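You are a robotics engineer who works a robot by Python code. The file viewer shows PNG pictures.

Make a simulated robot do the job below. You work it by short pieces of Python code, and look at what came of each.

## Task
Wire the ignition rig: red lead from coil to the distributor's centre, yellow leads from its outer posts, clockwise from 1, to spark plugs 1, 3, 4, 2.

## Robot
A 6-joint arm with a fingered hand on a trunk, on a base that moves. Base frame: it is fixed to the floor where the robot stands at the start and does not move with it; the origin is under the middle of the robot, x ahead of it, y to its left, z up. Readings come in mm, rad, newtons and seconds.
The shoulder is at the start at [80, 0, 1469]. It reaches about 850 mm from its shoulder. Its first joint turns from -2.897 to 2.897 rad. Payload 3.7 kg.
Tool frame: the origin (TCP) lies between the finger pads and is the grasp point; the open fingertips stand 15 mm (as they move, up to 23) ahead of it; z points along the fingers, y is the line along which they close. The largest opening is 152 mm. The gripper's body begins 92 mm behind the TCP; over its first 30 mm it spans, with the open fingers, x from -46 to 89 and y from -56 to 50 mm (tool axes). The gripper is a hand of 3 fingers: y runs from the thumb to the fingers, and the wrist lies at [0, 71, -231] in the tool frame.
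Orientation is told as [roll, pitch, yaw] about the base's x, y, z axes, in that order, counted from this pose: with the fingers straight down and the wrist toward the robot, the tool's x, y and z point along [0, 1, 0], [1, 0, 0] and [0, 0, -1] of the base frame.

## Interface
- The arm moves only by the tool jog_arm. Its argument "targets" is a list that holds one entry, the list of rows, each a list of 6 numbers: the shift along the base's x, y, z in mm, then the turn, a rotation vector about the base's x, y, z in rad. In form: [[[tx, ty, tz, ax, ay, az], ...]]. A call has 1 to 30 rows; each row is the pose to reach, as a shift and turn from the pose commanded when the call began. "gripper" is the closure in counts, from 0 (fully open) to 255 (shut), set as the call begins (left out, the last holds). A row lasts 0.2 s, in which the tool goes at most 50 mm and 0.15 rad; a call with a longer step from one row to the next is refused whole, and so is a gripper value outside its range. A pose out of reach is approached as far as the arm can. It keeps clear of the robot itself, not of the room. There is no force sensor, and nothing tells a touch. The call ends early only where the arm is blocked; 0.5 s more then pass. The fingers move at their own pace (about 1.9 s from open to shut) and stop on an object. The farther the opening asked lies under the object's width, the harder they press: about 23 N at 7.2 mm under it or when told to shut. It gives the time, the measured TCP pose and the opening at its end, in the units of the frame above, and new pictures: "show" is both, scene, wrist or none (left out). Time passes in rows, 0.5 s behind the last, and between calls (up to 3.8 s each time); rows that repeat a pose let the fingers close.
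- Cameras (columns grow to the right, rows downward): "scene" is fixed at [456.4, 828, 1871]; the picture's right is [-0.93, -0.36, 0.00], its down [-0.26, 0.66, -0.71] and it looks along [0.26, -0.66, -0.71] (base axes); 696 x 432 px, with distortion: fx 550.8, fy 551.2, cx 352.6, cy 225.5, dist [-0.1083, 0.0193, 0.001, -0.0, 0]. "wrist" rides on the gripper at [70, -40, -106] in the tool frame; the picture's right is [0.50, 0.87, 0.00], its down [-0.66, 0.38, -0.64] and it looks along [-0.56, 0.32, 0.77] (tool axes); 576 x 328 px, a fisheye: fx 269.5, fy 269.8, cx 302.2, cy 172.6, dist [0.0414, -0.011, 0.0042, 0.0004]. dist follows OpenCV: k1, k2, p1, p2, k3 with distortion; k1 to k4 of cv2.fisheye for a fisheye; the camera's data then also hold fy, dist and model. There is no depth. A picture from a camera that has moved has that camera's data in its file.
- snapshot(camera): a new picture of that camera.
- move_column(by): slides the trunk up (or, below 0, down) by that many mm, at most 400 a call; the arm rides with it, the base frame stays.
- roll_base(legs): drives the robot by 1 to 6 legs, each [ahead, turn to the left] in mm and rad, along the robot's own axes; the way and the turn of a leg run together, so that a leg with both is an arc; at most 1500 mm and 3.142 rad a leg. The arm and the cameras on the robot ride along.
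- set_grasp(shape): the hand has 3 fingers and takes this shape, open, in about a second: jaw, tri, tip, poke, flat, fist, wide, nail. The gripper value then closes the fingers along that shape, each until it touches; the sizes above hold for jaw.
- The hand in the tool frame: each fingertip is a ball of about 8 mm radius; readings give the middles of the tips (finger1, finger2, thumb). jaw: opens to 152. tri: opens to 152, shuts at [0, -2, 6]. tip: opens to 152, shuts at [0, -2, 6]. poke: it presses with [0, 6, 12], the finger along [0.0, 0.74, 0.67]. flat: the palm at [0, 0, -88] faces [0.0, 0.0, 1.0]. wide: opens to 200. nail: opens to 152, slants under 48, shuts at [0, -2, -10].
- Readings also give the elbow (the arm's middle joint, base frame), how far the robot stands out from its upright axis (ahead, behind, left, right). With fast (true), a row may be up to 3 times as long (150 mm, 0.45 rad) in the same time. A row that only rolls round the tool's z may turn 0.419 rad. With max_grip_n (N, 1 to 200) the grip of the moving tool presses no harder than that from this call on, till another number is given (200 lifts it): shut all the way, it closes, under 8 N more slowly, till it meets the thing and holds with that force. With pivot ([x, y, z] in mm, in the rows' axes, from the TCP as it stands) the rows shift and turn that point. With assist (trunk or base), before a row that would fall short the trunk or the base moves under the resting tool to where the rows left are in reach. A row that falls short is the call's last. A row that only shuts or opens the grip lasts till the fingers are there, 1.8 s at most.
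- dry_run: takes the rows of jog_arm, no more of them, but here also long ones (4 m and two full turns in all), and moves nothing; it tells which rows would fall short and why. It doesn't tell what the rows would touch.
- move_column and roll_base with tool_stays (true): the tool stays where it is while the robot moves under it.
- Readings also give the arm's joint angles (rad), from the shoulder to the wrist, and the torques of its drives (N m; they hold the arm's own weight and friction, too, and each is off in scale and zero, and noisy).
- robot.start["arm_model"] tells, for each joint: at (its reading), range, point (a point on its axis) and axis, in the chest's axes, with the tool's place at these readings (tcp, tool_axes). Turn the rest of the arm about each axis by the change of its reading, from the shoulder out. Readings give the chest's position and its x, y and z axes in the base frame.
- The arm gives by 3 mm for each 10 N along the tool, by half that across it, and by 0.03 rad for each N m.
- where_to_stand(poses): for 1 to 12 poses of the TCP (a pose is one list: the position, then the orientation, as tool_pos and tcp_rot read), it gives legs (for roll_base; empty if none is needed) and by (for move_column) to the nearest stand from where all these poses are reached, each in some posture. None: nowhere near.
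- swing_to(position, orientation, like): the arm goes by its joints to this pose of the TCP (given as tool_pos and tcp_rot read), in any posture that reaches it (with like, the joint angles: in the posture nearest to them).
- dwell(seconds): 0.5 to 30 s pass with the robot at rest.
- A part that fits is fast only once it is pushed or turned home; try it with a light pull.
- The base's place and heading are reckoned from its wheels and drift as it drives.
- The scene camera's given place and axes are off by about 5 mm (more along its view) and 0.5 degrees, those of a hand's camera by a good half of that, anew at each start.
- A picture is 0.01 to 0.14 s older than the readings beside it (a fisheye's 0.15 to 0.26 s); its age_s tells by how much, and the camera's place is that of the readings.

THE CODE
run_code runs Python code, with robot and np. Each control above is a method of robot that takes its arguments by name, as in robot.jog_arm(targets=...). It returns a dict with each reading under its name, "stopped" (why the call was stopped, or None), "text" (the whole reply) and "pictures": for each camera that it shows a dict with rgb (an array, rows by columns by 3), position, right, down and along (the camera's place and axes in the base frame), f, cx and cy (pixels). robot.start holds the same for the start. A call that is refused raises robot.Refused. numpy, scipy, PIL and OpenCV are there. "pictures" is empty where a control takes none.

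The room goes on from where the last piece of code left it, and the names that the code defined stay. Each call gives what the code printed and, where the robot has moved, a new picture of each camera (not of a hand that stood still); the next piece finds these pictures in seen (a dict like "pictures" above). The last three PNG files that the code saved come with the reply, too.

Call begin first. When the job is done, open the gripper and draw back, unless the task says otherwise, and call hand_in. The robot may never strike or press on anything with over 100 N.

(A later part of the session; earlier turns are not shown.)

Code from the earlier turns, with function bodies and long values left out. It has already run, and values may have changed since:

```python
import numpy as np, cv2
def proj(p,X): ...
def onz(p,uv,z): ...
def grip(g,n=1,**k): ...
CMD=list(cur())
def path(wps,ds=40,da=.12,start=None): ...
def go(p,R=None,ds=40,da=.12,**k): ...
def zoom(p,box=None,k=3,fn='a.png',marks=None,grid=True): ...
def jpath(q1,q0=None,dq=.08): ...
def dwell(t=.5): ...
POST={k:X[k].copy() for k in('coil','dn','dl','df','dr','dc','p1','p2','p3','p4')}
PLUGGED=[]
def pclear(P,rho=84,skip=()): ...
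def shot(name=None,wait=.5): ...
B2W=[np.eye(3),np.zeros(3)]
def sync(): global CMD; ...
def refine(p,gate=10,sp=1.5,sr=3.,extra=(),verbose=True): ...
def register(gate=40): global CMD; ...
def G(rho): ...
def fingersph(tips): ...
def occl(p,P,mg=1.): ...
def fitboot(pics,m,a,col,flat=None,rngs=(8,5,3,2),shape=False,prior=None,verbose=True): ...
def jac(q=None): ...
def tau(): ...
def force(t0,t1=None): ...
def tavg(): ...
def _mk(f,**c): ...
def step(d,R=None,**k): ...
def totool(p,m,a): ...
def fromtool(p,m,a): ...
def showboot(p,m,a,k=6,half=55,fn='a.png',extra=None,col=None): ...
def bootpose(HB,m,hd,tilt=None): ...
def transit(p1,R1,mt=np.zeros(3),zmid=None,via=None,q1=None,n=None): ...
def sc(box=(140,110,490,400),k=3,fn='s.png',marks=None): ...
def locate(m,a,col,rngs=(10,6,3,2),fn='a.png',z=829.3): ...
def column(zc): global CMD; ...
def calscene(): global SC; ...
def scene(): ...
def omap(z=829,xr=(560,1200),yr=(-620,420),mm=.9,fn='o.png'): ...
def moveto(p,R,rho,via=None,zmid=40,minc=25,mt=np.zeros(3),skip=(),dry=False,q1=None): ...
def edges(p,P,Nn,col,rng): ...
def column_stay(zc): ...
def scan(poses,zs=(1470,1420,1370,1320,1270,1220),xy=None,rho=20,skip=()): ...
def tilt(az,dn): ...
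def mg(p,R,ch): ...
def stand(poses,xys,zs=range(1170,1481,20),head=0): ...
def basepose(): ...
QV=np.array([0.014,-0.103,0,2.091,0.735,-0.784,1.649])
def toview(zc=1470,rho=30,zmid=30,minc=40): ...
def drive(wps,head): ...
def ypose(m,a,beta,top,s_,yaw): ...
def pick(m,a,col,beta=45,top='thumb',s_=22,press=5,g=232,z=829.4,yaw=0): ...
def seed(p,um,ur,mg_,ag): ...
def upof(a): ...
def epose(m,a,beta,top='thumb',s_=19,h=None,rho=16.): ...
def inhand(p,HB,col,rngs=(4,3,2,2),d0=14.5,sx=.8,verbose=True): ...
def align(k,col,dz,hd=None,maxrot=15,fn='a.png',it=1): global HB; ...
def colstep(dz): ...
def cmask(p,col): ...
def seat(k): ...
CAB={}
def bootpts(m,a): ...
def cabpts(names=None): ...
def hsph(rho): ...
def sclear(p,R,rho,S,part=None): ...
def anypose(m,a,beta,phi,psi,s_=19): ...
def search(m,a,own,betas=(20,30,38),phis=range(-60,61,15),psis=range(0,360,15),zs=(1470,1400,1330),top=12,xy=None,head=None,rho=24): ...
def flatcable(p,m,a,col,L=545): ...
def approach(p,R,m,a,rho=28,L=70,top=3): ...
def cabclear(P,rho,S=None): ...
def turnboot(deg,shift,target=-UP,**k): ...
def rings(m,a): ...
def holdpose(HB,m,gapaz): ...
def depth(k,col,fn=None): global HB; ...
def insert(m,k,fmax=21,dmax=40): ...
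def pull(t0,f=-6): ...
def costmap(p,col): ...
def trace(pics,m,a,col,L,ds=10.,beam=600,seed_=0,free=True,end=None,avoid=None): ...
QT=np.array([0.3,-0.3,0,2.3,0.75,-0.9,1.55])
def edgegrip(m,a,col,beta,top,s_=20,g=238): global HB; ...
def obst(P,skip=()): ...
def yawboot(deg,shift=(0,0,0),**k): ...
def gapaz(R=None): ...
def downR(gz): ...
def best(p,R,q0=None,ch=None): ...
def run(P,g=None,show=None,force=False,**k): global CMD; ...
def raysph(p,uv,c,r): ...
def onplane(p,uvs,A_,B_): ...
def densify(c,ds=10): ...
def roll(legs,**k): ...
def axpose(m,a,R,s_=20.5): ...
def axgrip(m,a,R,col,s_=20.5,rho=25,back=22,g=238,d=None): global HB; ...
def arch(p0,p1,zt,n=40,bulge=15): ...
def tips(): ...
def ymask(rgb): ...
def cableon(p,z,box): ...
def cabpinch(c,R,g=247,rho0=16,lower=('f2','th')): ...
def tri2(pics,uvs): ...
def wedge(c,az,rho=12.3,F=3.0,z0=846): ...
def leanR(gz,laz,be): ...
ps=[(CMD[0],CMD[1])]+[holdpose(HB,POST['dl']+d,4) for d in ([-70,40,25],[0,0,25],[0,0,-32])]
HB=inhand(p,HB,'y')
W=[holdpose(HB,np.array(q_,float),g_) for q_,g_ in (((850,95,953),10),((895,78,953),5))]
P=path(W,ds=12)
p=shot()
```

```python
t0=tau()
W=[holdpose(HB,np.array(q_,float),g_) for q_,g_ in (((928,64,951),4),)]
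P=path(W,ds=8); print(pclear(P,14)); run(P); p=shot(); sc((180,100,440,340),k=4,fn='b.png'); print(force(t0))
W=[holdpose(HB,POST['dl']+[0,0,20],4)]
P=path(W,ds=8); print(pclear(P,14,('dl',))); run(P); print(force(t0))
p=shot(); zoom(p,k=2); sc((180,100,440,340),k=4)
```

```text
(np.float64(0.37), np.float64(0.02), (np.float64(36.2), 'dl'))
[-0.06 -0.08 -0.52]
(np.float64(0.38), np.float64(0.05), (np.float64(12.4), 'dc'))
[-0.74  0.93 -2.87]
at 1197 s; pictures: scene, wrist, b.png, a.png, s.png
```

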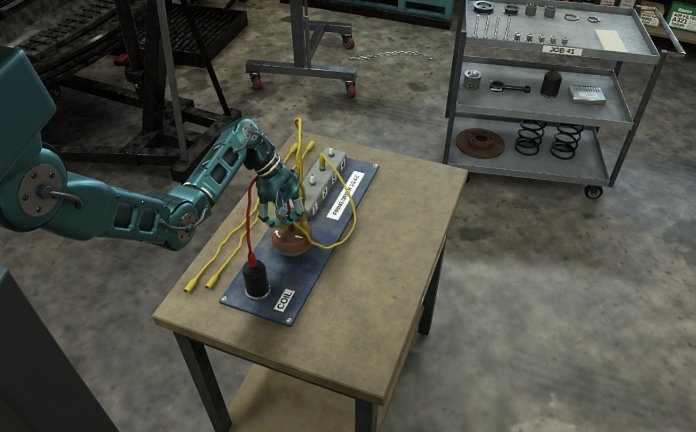

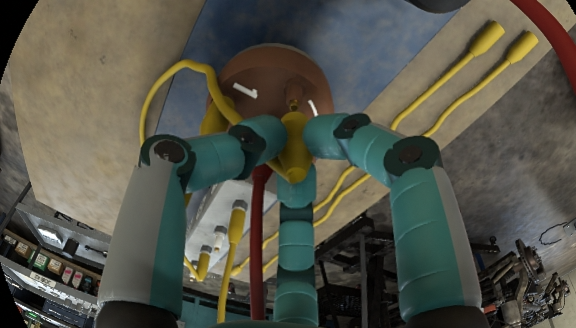

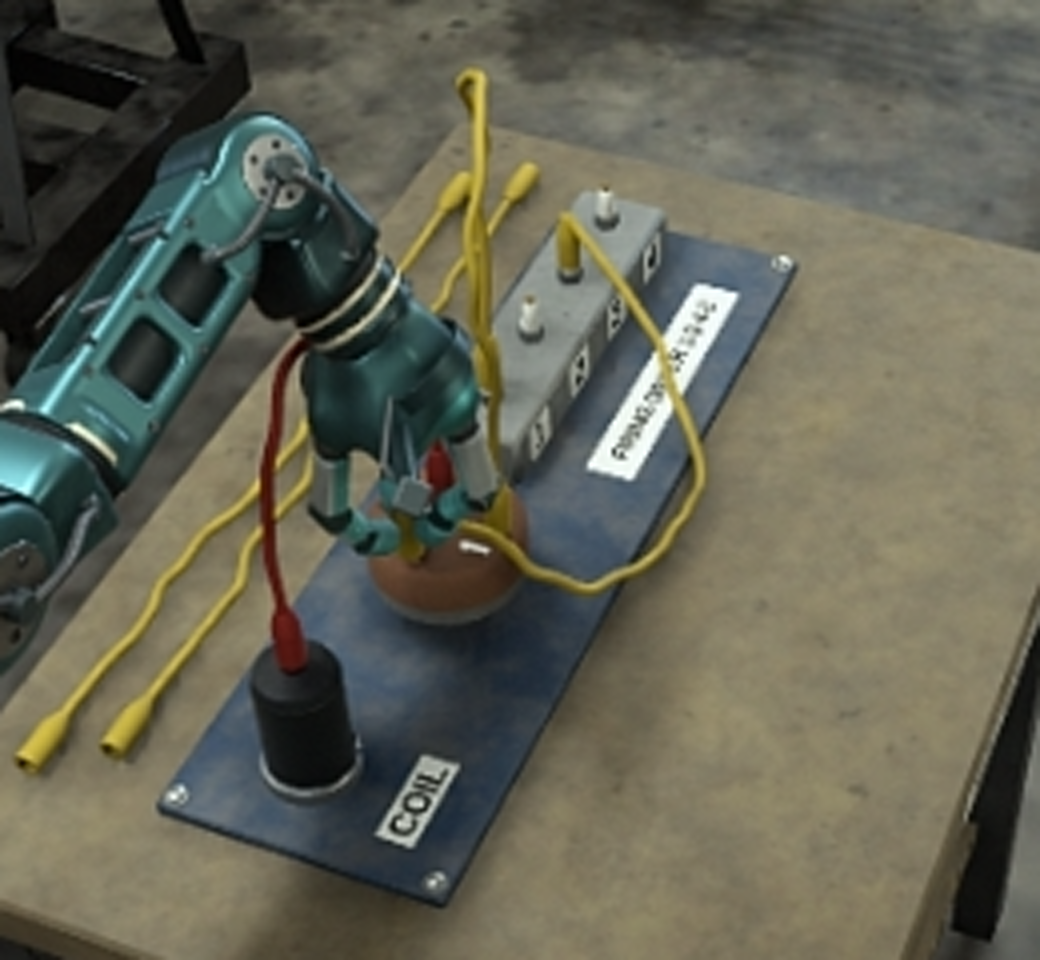

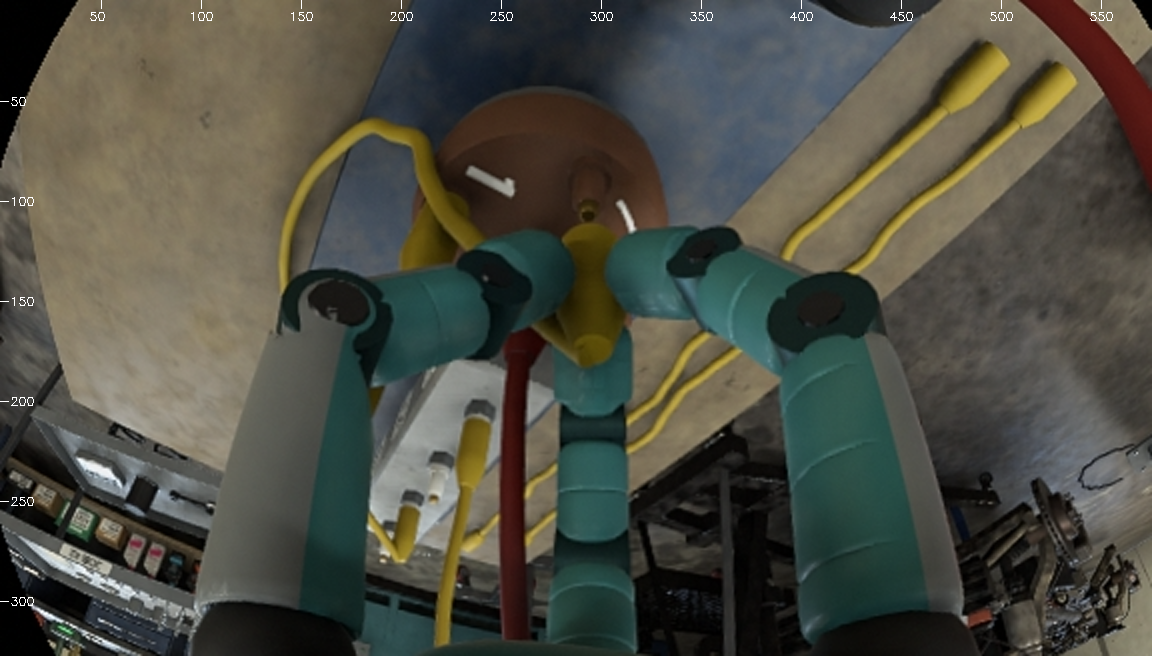

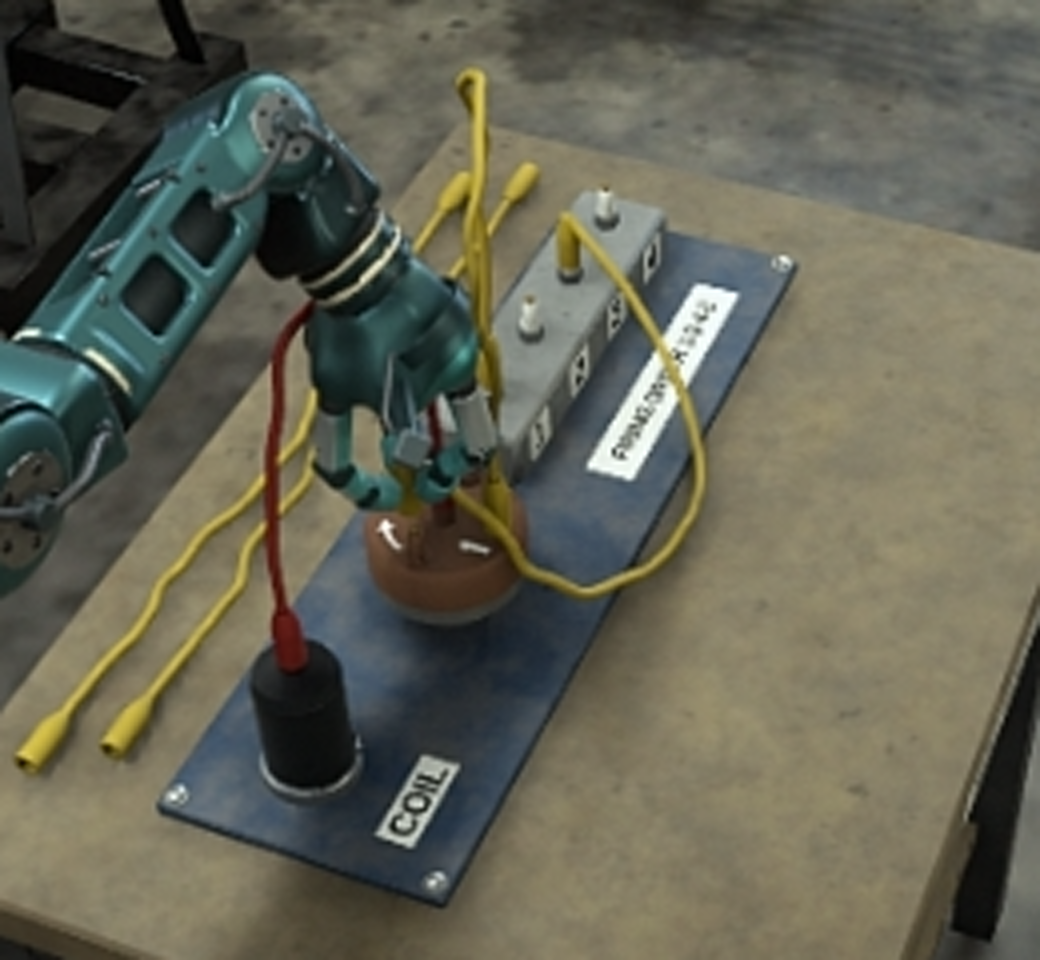

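```python
p=refine(shot())
c0=POST['dc'][:2]
for nm,uv in [('1 foot',(234,85)),('1 top',(256,92)),('1 flag',(251,96)),('1 mid',(245,89)),('arrow tail',(309,100))]:
    w=onz(p,uv,903.7)[:2]-c0; print(nm,np.round(w,1),round(np.hypot(*w),1),round(np.degrees(np.arctan2(w[1],w[0]))))
zoom(p,box=(200,35,350,135),k=6,fn='b.png')
r=align('dl','y',10,it=2); m=r[1]
```

```text
refine n 85 d [ 0.37 -0.46 -1.09 -1.67 -2.02 -1.66] res 0.21 tcp shift [ 0.45 -0.7  -0.87]
1 foot [-36.8  16. ] 40.1 156
1 top [-20.8  19.3] 28.4 137
1 flag [-22.3  14.6] 26.6 147
1 mid [-28.6  17.3] 33.4 149
arrow tail [14.1 34.5] 37.3 68
refine n 87 d [ 0.52 -0.44 -1.14 -2.08 -1.95 -1.66] res 0.25 tcp shift [ 0.59 -0.72 -0.9 ]
inhand m [ 1.77 -3.07 24.31] a [ 0.09 -0.06  0.99] beta 6.3 s [19.71 21.6  17.82] d [14.16 14.21 12.01] n 22 world [942.68  31.34 949.49] [-0.01  0.02 -1.  ]
 mouth err [ 0.57  1.04 19.83] tilt 1.3
refine n 76 d [ 0.53 -0.46 -0.55 -1.12 -1.53 -0.38] res 0.28 tcp shift [ 0.64 -0.59 -0.4 ]
inhand m [ 1.61 -3.11 24.96] a [ 0.08 -0.07  0.99] beta 6.1 s [20.5  22.2  18.37] d [14.11 14.11 12.13] n 22 world [941.58  29.06 939.77] [-0.   -0.01 -1.  ]
 mouth err [-0.52 -1.24 10.11] tilt 0.7
refine n 84 d [-0.21 -0.55 -0.43 -1.99 -2.14 -2.23] res 0.22 tcp shift [-0.16 -0.85 -0.18]
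inhand m [ 1.76 -3.1  25.12] a [ 0.09 -0.07  0.99] beta 6.5 s [20.6  22.46 18.51] d [14.08 14.04 12.19] n 22 world [942.31  30.03 938.36] [-0.01  0.   -1.  ]
 mouth err [ 0.2  -0.27  8.7 ] tilt 0.5 q [ 0.3   0.57  0.    1.1  -0.63 -1.54 -1.64]
at 1201 s; pictures: scene, wrist, b.png, a.png
```

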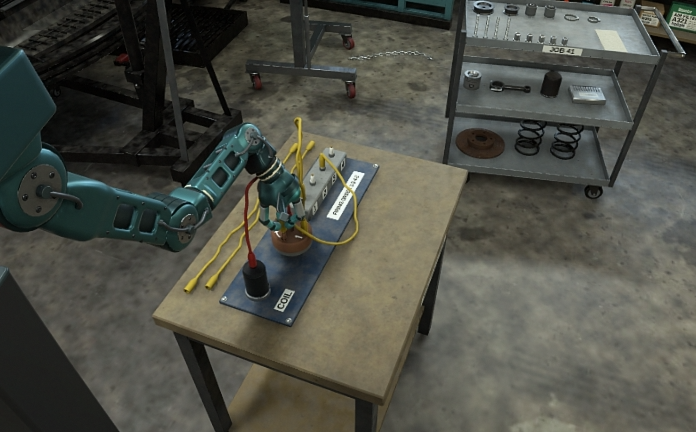

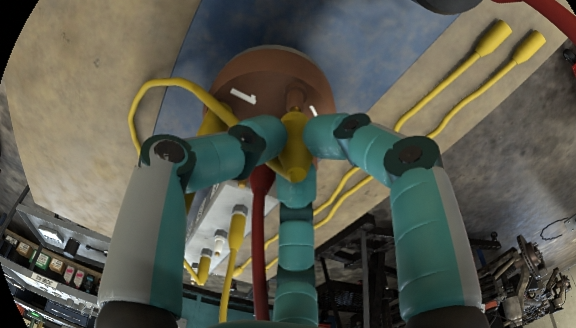

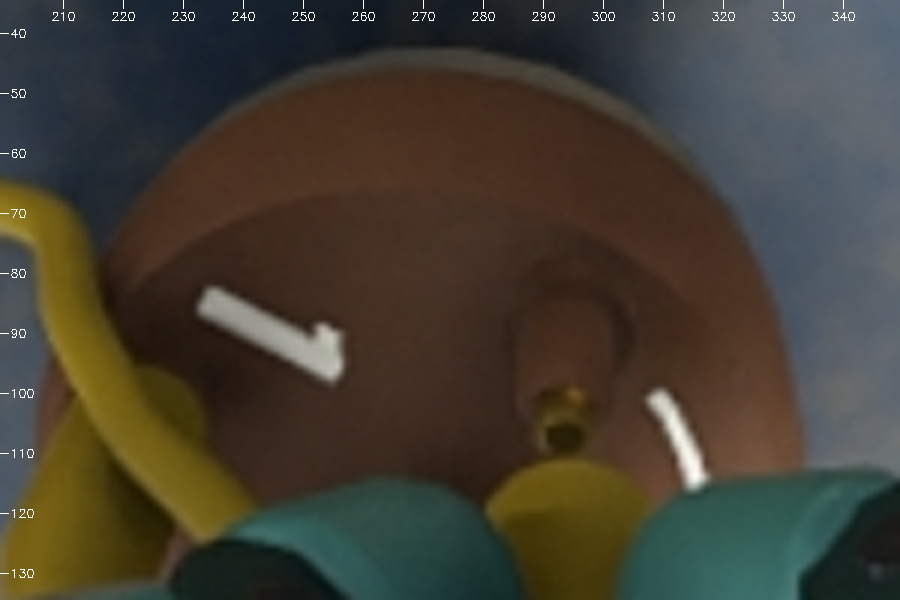

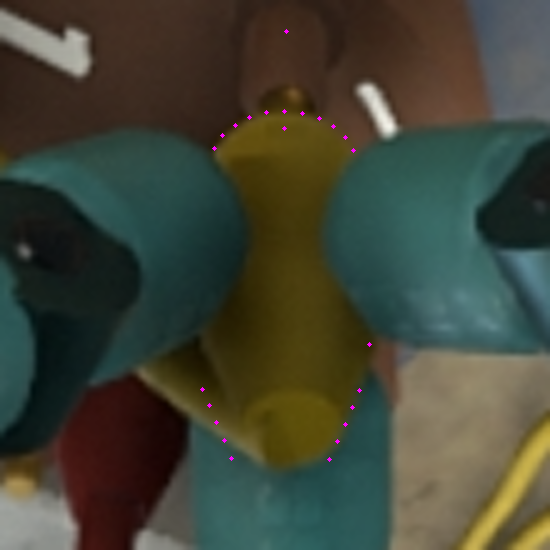

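```python
t0=insert(m,'dl',fmax=24,dmax=42); mm=depth('dl','y',fn='b.png')
```

```text
1/1.3:-1(-0,-0) -2/-1.5:-0(-0,-0) -5/-4.0:1(-0,1) -8/-5.9:3(-2,2) -10/-7.9:4(-1,2) -12/-10.9:4(-1,2) -14/-11.8:6(-0,2) -16/-12.9:7(-0,3) -18/-14.1:9(-0,3) -20/-14.7:11(-1,3) -22/-14.5:13(-1,4) -24/-15.3:15(-1,4) -26/-19.5:13(-0,4) -28/-19.5:16(-1,5) -30/-19.7:20(-1,5) -32/-19.8:23(-1,6) -34/-21.3:27(-1,7)
inhand m [ 4.11 -2.82 22.59] a [ 0.16 -0.06  0.98] beta 10.0 s [16.96 21.5  18.53] d [14.02 14.04 11.14] n 20 world [940.92  32.8  912.23] [-0.01  0.07 -1.  ]
 DEPTH [ -1.19   2.51 -17.43] tilt 3.9
at 1211 s; pictures: scene, wrist, b.png
```

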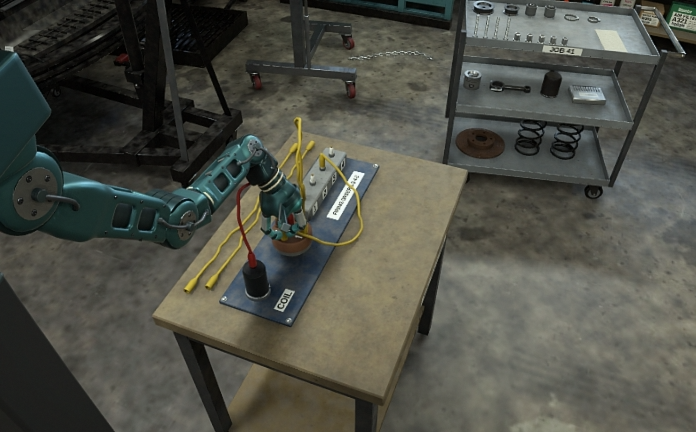

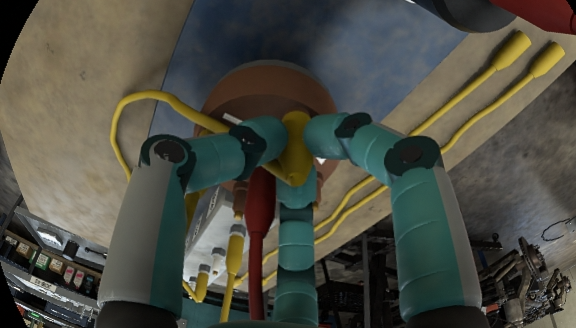

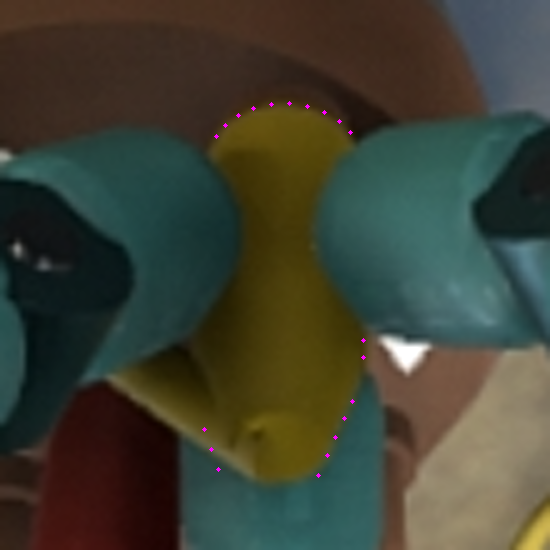

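```python
pull(t0,-7); mm=depth('dl','y',fn='b.png'); print(force(t0))
```

```text
pull 21 13 6 1 -2 -6 -10
inhand m [ 3.24 -3.79 24.25] a [ 0.13 -0.08  0.99] beta 8.8 s [19.   20.57 18.73] d [14.39 14.94 11.44] n 21 world [940.68  33.17 912.95] [-0.02  0.05 -1.  ]
 DEPTH [ -1.43   2.87 -16.71] tilt 3.2
[-2.83 -1.1  -9.98]
at 1214 s; pictures: scene, wrist, b.png
```

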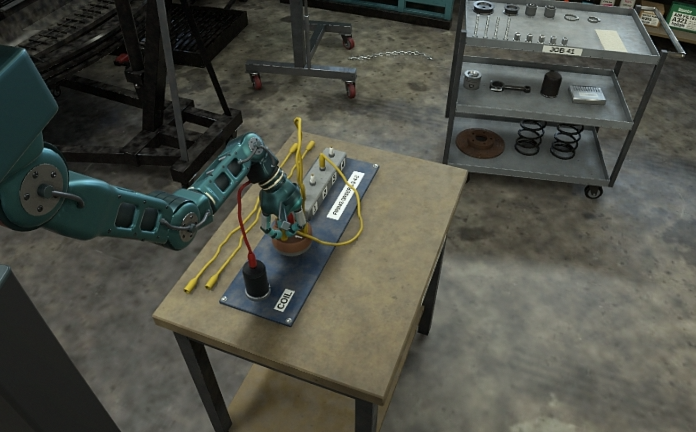

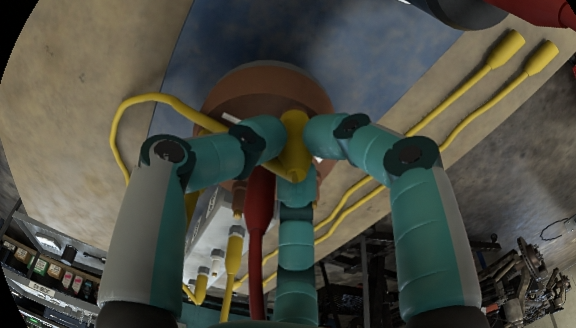

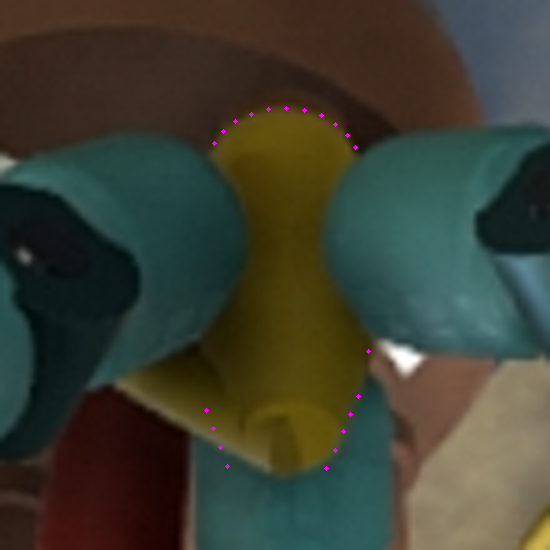

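```python
step([0,0,-4]); grip(G(27)); PLUGGED.append('dl'); p=shot(); zoom(p,k=2,fn='b.png')
step([0,2,40],ds=8); p=refine(shot()); zoom(p,k=2,fn='c.png')
step([-14,34,5],ds=10); step([-40,15,0],ds=10); step([-70,10,10],ds=15); pA=refine(shot()); sc((180,100,440,340),k=4)
```

```text
refine n 73 d [ 0.22 -0.84 -0.72 -2.   -3.18 -2.09] res 0.24 tcp shift [ 0.37 -1.14 -0.41]
refine n 99 d [ 0.12 -1.1  -1.07 -0.3  -1.97 -1.44] res 0.25 tcp shift [ 0.21 -1.19 -0.95]
at 1223 s; pictures: scene, wrist, b.png, c.png, s.png
```

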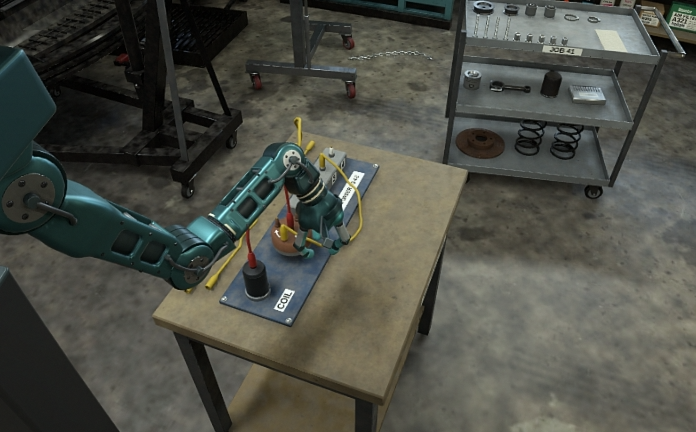

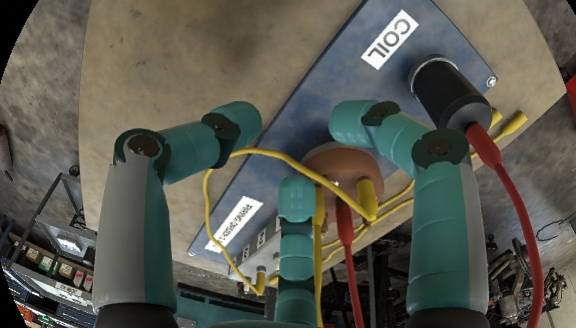

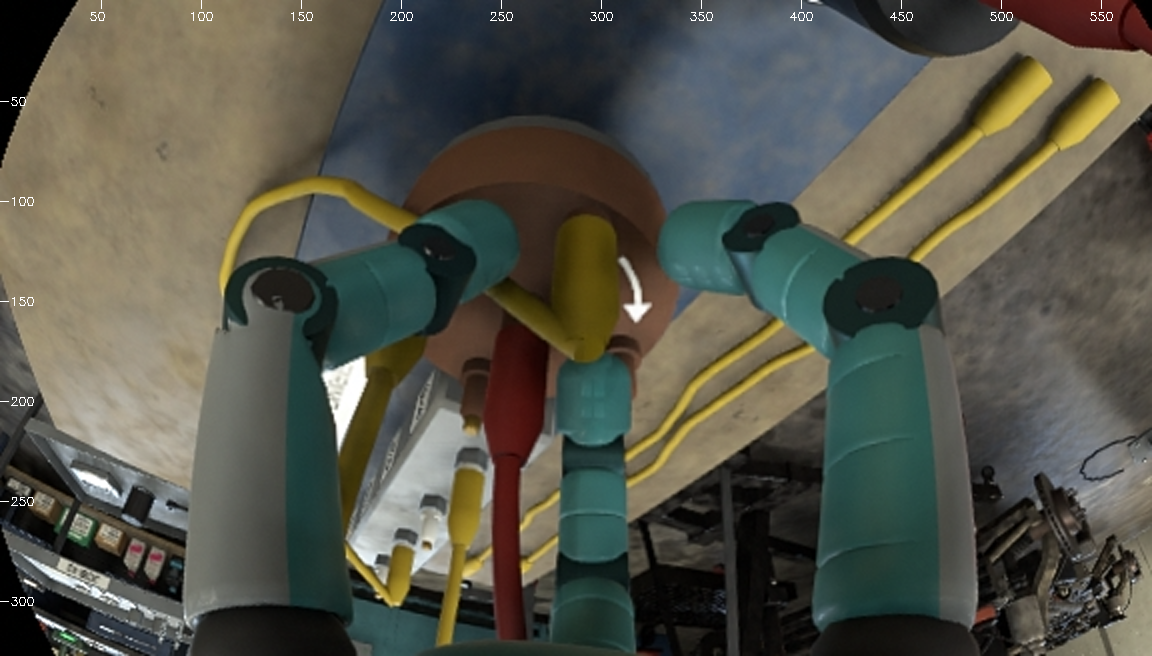

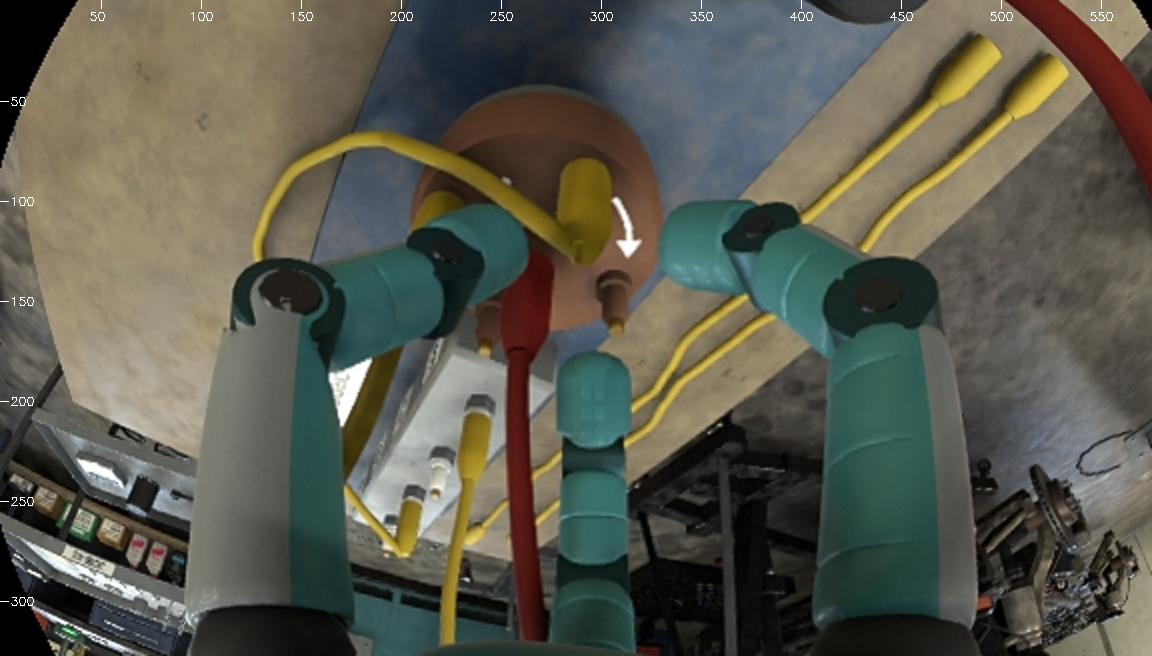

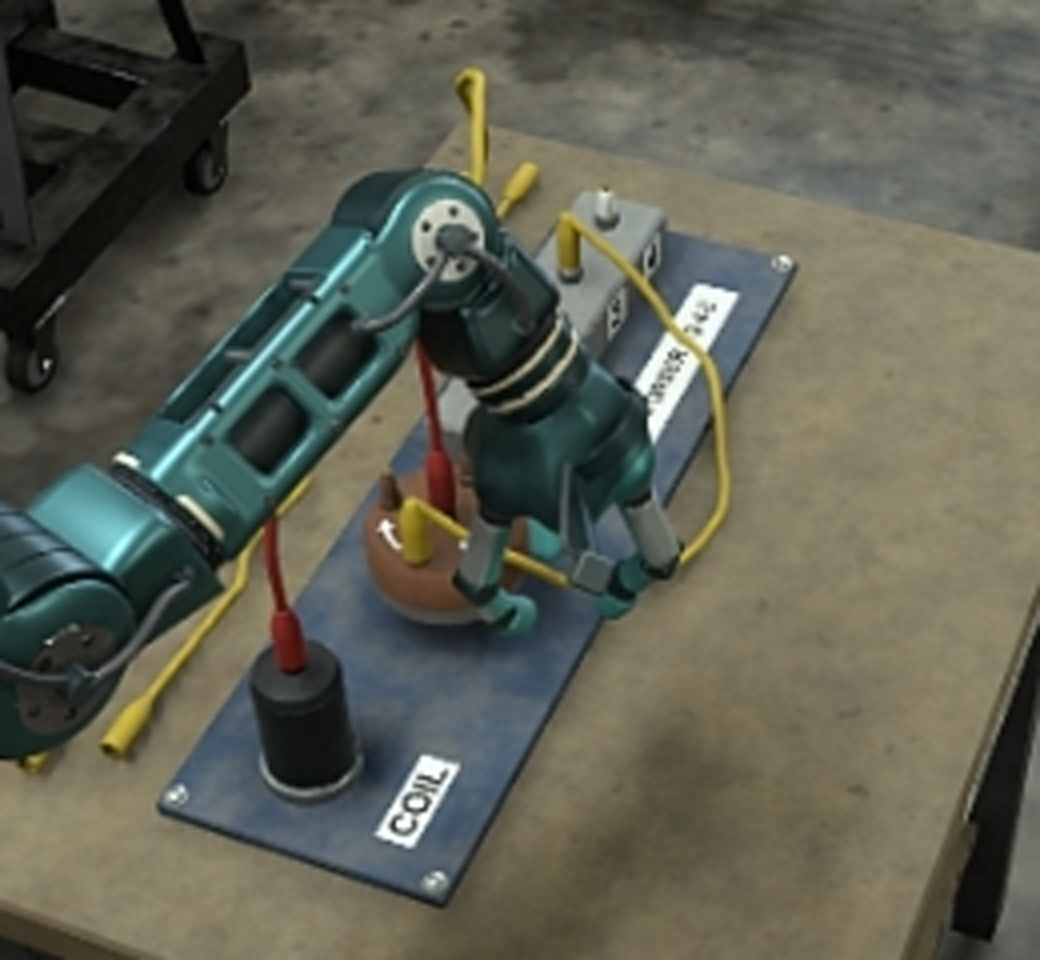

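```python
mm,aa=fitboot([p,pA],POST['dl']-[0,0,21],np.array([0,0,-1.]),'y')[:2]; print(mm-POST['dl'])
go(np.array([770,200,1010.]),downR(10)); pB=refine(shot())
cc,*_=trace([p,pA,pB,scene()],POST['dl']-[0,0,21],np.array([0,0,-1.]),'y',545,end=POST['p3']+[0,0,22]); CAB['B']=cc; print(np.round(cc[::6]))
for q1_ in (0.9,1.2,1.5):
    q=QV.copy(); q[0]=q1_
    P=jpath(q); print(q1_,np.round(P[-1][0]),pclear(P,27),cabclear(P,27).min())
```

```text
boot [941.8   31.16 909.31] [-0.01  0.05 -1.  ] az 106.9 n [48, 46] res 0.23 
[ -0.31   0.86 -20.34]
refine n 54 d [ 0.33 -0.98  0.09 -1.16 -1.48 -0.57] res 0.2 tcp shift [ 0.46 -1.13  0.23]
trace cost/pt/view 1.91 end [ 981.62 -275.18  923.21] [-0.79 -0.61  0.05] top 952.0
[[ 942.   30.  952.]
 [ 943.   33.  913.]
 [ 971.  -10.  883.]
 [ 985.  -47.  840.]
 [1033.  -70.  833.]
 [1083.  -85.  844.]
 [1077. -139.  862.]
 [1045. -185.  884.]
 [1021. -233.  909.]
 [ 982. -275.  923.]]
0.9 [ 769.  128. 1098.] (np.float64(0.25), np.float64(0.08), (np.float64(120.8), 'coil')) 45.0
1.2 [ 660.  215. 1098.] (np.float64(0.25), np.float64(0.08), (np.float64(142.1), 'coil')) 98.0
1.5 [ 581.  331. 1098.] (np.float64(0.25), np.float64(0.08), (np.float64(155.0), 'coil')) 126.0
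at 1225 s; pictures: scene, wrist
```

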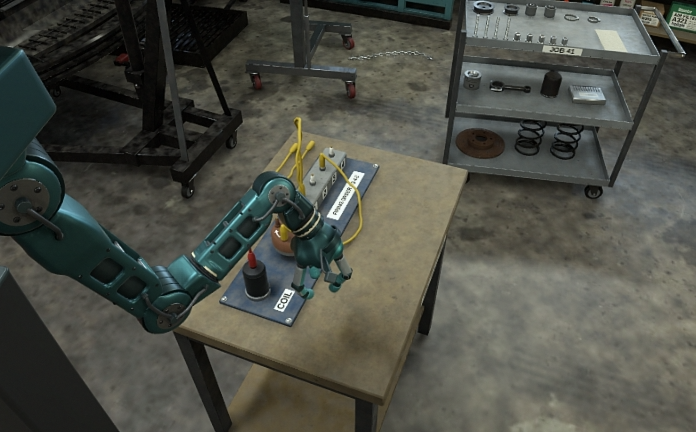

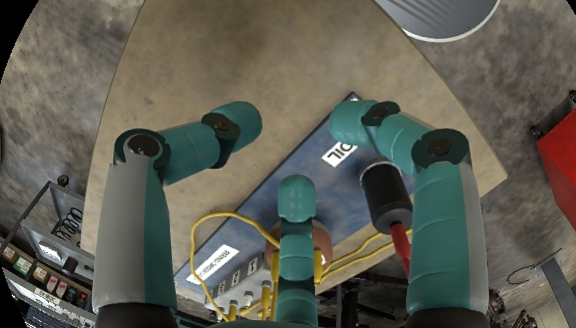

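```python
CAB['B']=densify(np.array([(942,30,952),(900,30,915),(850,15,880),(800,-30,860),(800,-100,865),(860,-190,890),(930,-250,915),(979,-282,930)],float))
q=QV.copy(); q[0]=1.2; run(jpath(q))
for q in ([1.2,0.1,0,2.4,0.73,-0.78,1.65],[1.2,0.2,0,2.5,0.73,-0.9,1.65],[1.2,0.0,0,2.6,0.73,-0.9,1.65],[1.2,0.3,0,2.4,0.6,-1.1,1.65]):
    P=jpath(np.array(q)); print(q,np.round(P[-1][0]),np.round(P[-1][1][:,2],2),pclear(P,27),cabclear(P,27).min())
```

```text
[1.2, 0.1, 0, 2.4, 0.73, -0.78, 1.65] [ 639.  201. 1338.] [-0.84 -0.54 -0.1 ] (np.float64(0.17), np.float64(0.04), (np.float64(271.0), 'table')) 231.0
[1.2, 0.2, 0, 2.5, 0.73, -0.9, 1.65] [ 656.  200. 1403.] [-0.82 -0.57  0.01] (np.float64(0.07), np.float64(0.04), (np.float64(268.3), 'table')) 229.0
[1.2, 0.0, 0, 2.6, 0.73, -0.9, 1.65] [ 690.  226. 1350.] [-0.82 -0.57 -0.09] (np.float64(-0.03), np.float64(0.07), (np.float64(274.5), 'table')) 229.0
[1.2, 0.3, 0, 2.4, 0.6, -1.1, 1.65] [ 619.  187. 1370.] [-0.85 -0.5  -0.13] (np.float64(0.17), np.float64(0.05), (np.float64(271.5), 'table')) 232.0
at 1236 s; pictures: scene, wrist
```

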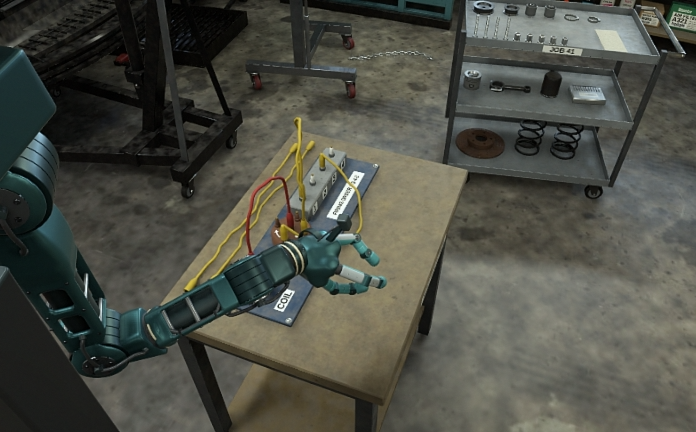

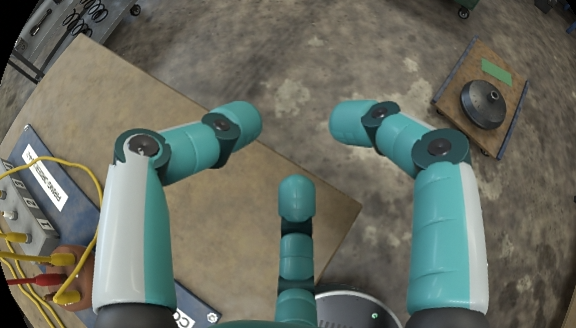

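```python
QH=np.array([1.2,0.1,0,2.4,0.73,-0.78,1.65]); run(jpath(QH))
drive([(1500,650)],np.radians(-90)); print(basepose())
```

```text
base [1495.85  618.45   -1.6 ]
(np.float64(1495.8519208671169), np.float64(618.4500675542085), np.float64(-1.6002874111093632))
at 1251 s; pictures: scene, wrist
```

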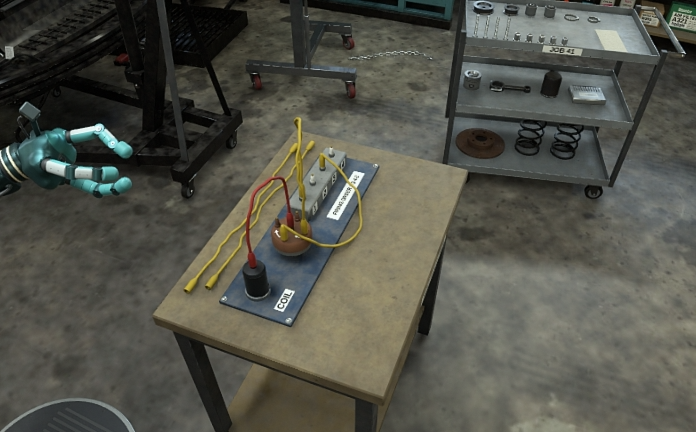

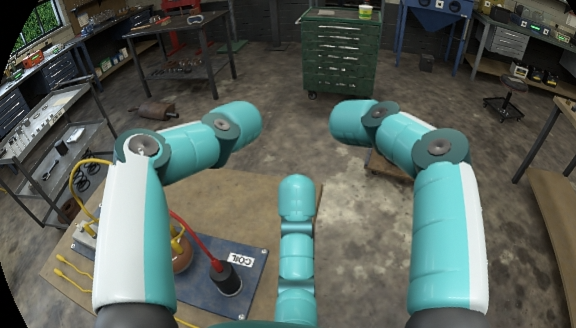

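```python
A_=np.array
groups={
'wedge0':[(A_([1125,110,836.]),downR(0)),(A_([1125,295,836.]),downR(0))],
'wedge180':[(A_([1125,110,836.]),downR(180)),(A_([1125,295,836.]),downR(180))],
'pickC':[(A_([1125,352,807.]),downR(270)),(A_([1125,352,880.]),downR(270))],
'df':[(POST['df']+[50,0,55],downR(300)),(POST['df']+[0,0,-8],downR(300))],
'pickfar':[(A_([1228,-280,807.]),downR(165)),(A_([1228,-280,880.]),downR(165))],
'p4':[(POST['p4']+[0,0,60],downR(70)),(POST['p4']+[0,0,-8],downR(70))],
'pickD':[(A_([1083,352,807.]),downR(30)),(A_([1083,352,880.]),downR(30))],
'dr':[(POST['dr']+[50,-20,55],downR(90)),(POST['dr']+[0,0,-8],downR(90))],
'p2':[(POST['p2']+[40,0,60],downR(40)),(POST['p2']+[0,0,-8],downR(40))]}
for xy,hd in [((1490,150),180),((1490,60),180),((1490,0),180),((1490,60),-135),((1560,60),180)]:
    print(xy,hd,{k:(lambda r_:(r_[0][0],r_[0][2]))(stand(v,[xy],(1330,1400,1470),np.radians(hd))) for k,v in groups.items()})
```

```text
(1490, 150) 180 {'wedge0': (0.12, 1470), 'wedge180': (-1.0, 1470), 'pickC': (0.4, 1470), 'df': (0.15, 1470), 'pickfar': (0.03, 1330), 'p4': (-1.0, 1470), 'pickD': (0.52, 1470), 'dr': (0.41, 1470), 'p2': (-1.0, 1470)}
(1490, 60) 180 {'wedge0': (0.14, 1470), 'wedge180': (-1.0, 1470), 'pickC': (0.54, 1470), 'df': (0.24, 1470), 'pickfar': (0.2, 1470), 'p4': (0.35, 1330), 'pickD': (0.39, 1400), 'dr': (0.27, 1470), 'p2': (-1.0, 1470)}
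(1490, 0) 180 {'wedge0': (0.22, 1330), 'wedge180': (-1.0, 1470), 'pickC': (0.66, 1400), 'df': (0.31, 1470), 'pickfar': (0.11, 1470), 'p4': (0.46, 1400), 'pickD': (0.24, 1330), 'dr': (0.18, 1470), 'p2': (0.1, 1470)}
(1490, 60) -135 {'wedge0': (0.26, 1470), 'wedge180': (-1.0, 1470), 'pickC': (0.66, 1400), 'df': (0.34, 1470), 'pickfar': (0.11, 1470), 'p4': (0.42, 1330), 'pickD': (0.28, 1330), 'dr': (0.22, 1470), 'p2': (0.12, 1470)}
(1560, 60) 180 {'wedge0': (0.11, 1470), 'wedge180': (-1.0, 1470), 'pickC': (0.62, 1400), 'df': (0.35, 1470), 'pickfar': (0.02, 1400), 'p4': (-1.0, 1470), 'pickD': (0.35, 1330), 'dr': (0.21, 1400), 'p2': (0.04, 1400)}
at 1251 s; pictures: none, as the robot has not moved
```

```python
drive([(1500,40)],np.radians(-165)); print(basepose())
q=QV.copy(); q[0]=0.75
P=jpath(q); print(np.round(P[-1][0]),pclear(P,27),cabclear(P,27).min())
q=QT.copy(); q[0]=0.5
P=jpath(q); print(np.round(P[-1][0]),pclear(P,27),cabclear(P,27).min())
```

```text
base [1500.29   33.16   -2.85]
(np.float64(1500.2907769399255), np.float64(33.161218731027034), np.float64(-2.852400165588704))
[ 988.  183. 1098.] (np.float64(0.19), np.float64(0.05), (np.float64(100.3), 'coil')) 39.0
[1031.   44. 1099.] (np.float64(0.05), np.float64(0.06), (np.float64(144.6), 'dc')) 37.0
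at 1260 s; pictures: scene, wrist
```

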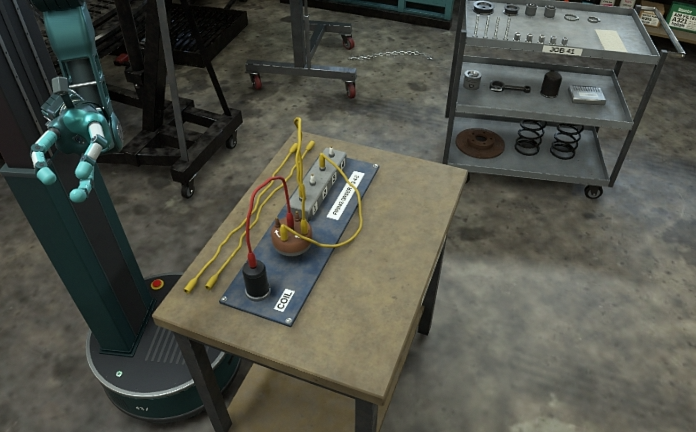

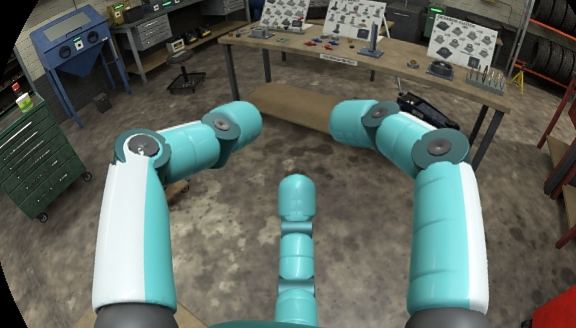

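```python
s=scene(); p=shot(); T=p['T']
for t_ in p['tips']: print(np.round(proj(s,T[0]+T[1]@t_),1))
sc((0,90,180,230),k=5)
P=moveto(np.array([1130,200,1000.]),downR(300),27,dry=True); print(cabclear(P,27).min())
```

```text
[ 57.4 169.6]
[ 83.5 186. ]
[ 88.5 165.3]
moveto 71 (np.float64(0.09), np.float64(0.07), (np.float64(135.2), 'coil'))
124.0
at 1260 s; pictures: scene, wrist, s.png
```

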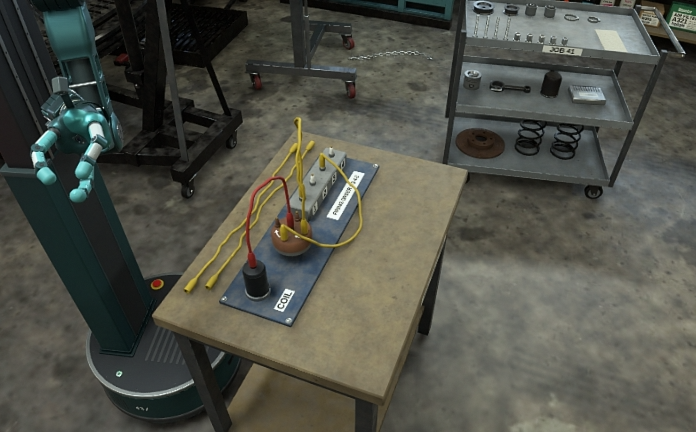

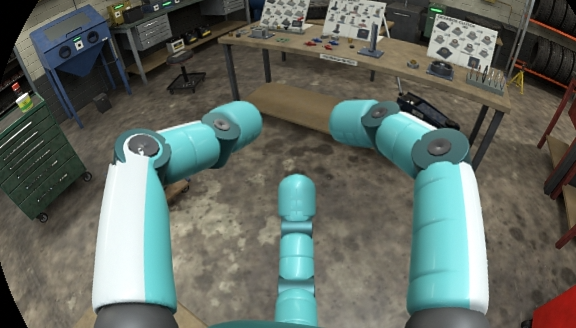

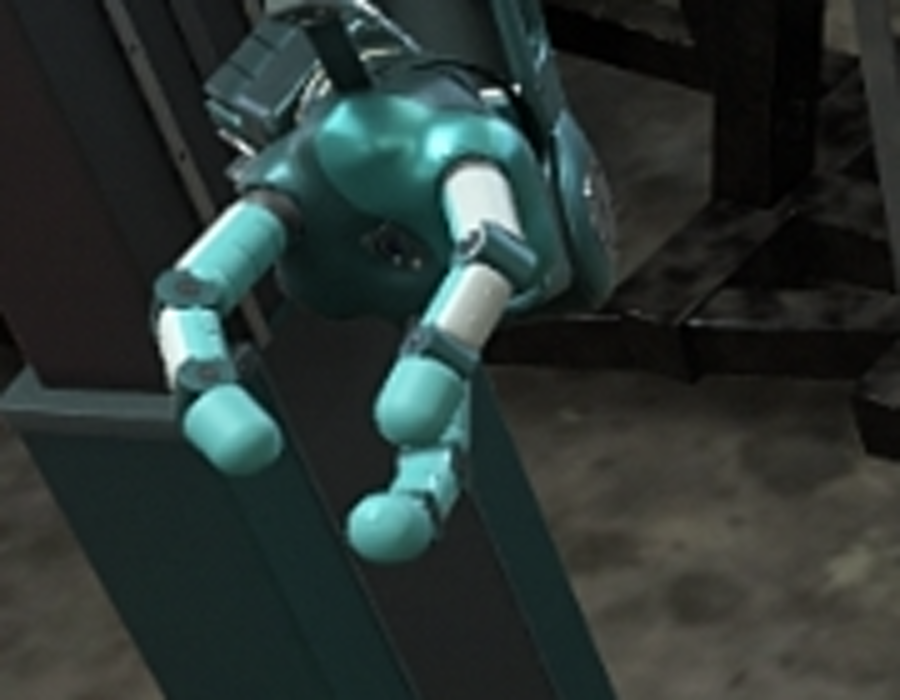

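```python
run(P); register(60); sync(); print(basepose()); register(15); sync(); pA=refine(shot()); zoom(pA,k=2)
```

```text
register n 7 dtheta 212.9 shift [35.06  2.46 -4.29]
(np.float64(1507.3119203297435), np.float64(130.32092799152647), np.float64(-2.639375856468412))
register n 3 dtheta 0.0 shift [-1.93  0.75  0.  ]
refine n 2 d [-0.78 -0.18  0.29 -0.5   0.87 -0.96] res 0.39 tcp shift [-0.94 -0.21  0.35]
at 1278 s; pictures: scene, wrist, a.png
```

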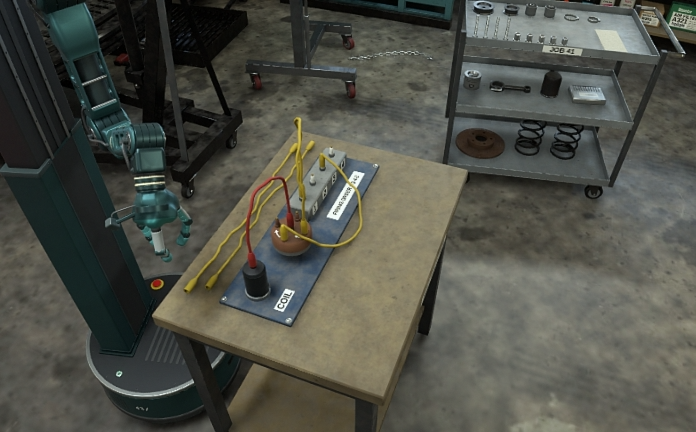

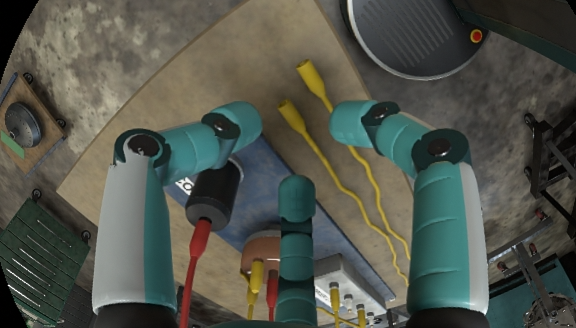

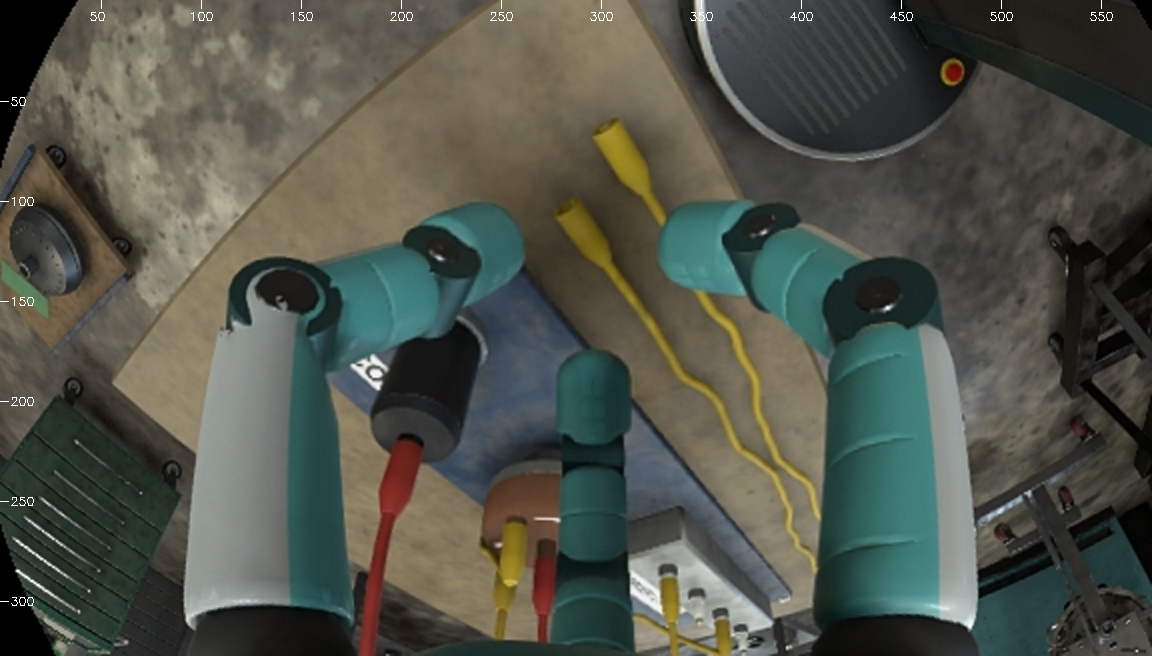

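```python
def Rz(a): return np.array([[np.cos(a),-np.sin(a),0],[np.sin(a),np.cos(a),0],[0,0,1.]])
def applyse2(dth,c,t):
    # rotate world estimate by dth about c, then shift by t
    Rd=Rz(dth); c=np.r_[c[:2],0.]; t=np.r_[t[:2],0.]
    B2W[0]=Rd@B2W[0]; B2W[1]=Rd@(B2W[1]-c)+c+t
def setbase(x,y,h):
    bx,by,bh=basepose(); applyse2(h-bh,np.array([bx,by]),np.array([x-bx,y-by])); dwell(0.5); sync(); print(basepose())
setbase(1500.29,33.16,-2.8524)
pA=shot()
for k in ('p2','p4','df'): print(k,np.round(proj(pA,POST[k]),1))
print(np.round(proj(pA,np.array([1037,-414,831.])),1), np.round(proj(pA,np.array([593,300,821.])),1), np.round(proj(pA,POST['coil']+[0,0,22]),1), np.round(proj(pA,POST['dl']+[0,0,22]),1))
zoom(pA,box=(170,200,420,328),k=4)
```

```text
(np.float64(1500.29), np.float64(33.15999999999998), np.float64(-2.8524))
p2 [339.5 308.9]
p4 [362.9 325.4]
df [279.6 276.9]
[388.  298.3] [ 42.8 180.4] [173.8 246.4] [239.  285.2]
at 1280 s; pictures: scene, wrist, a.png
```

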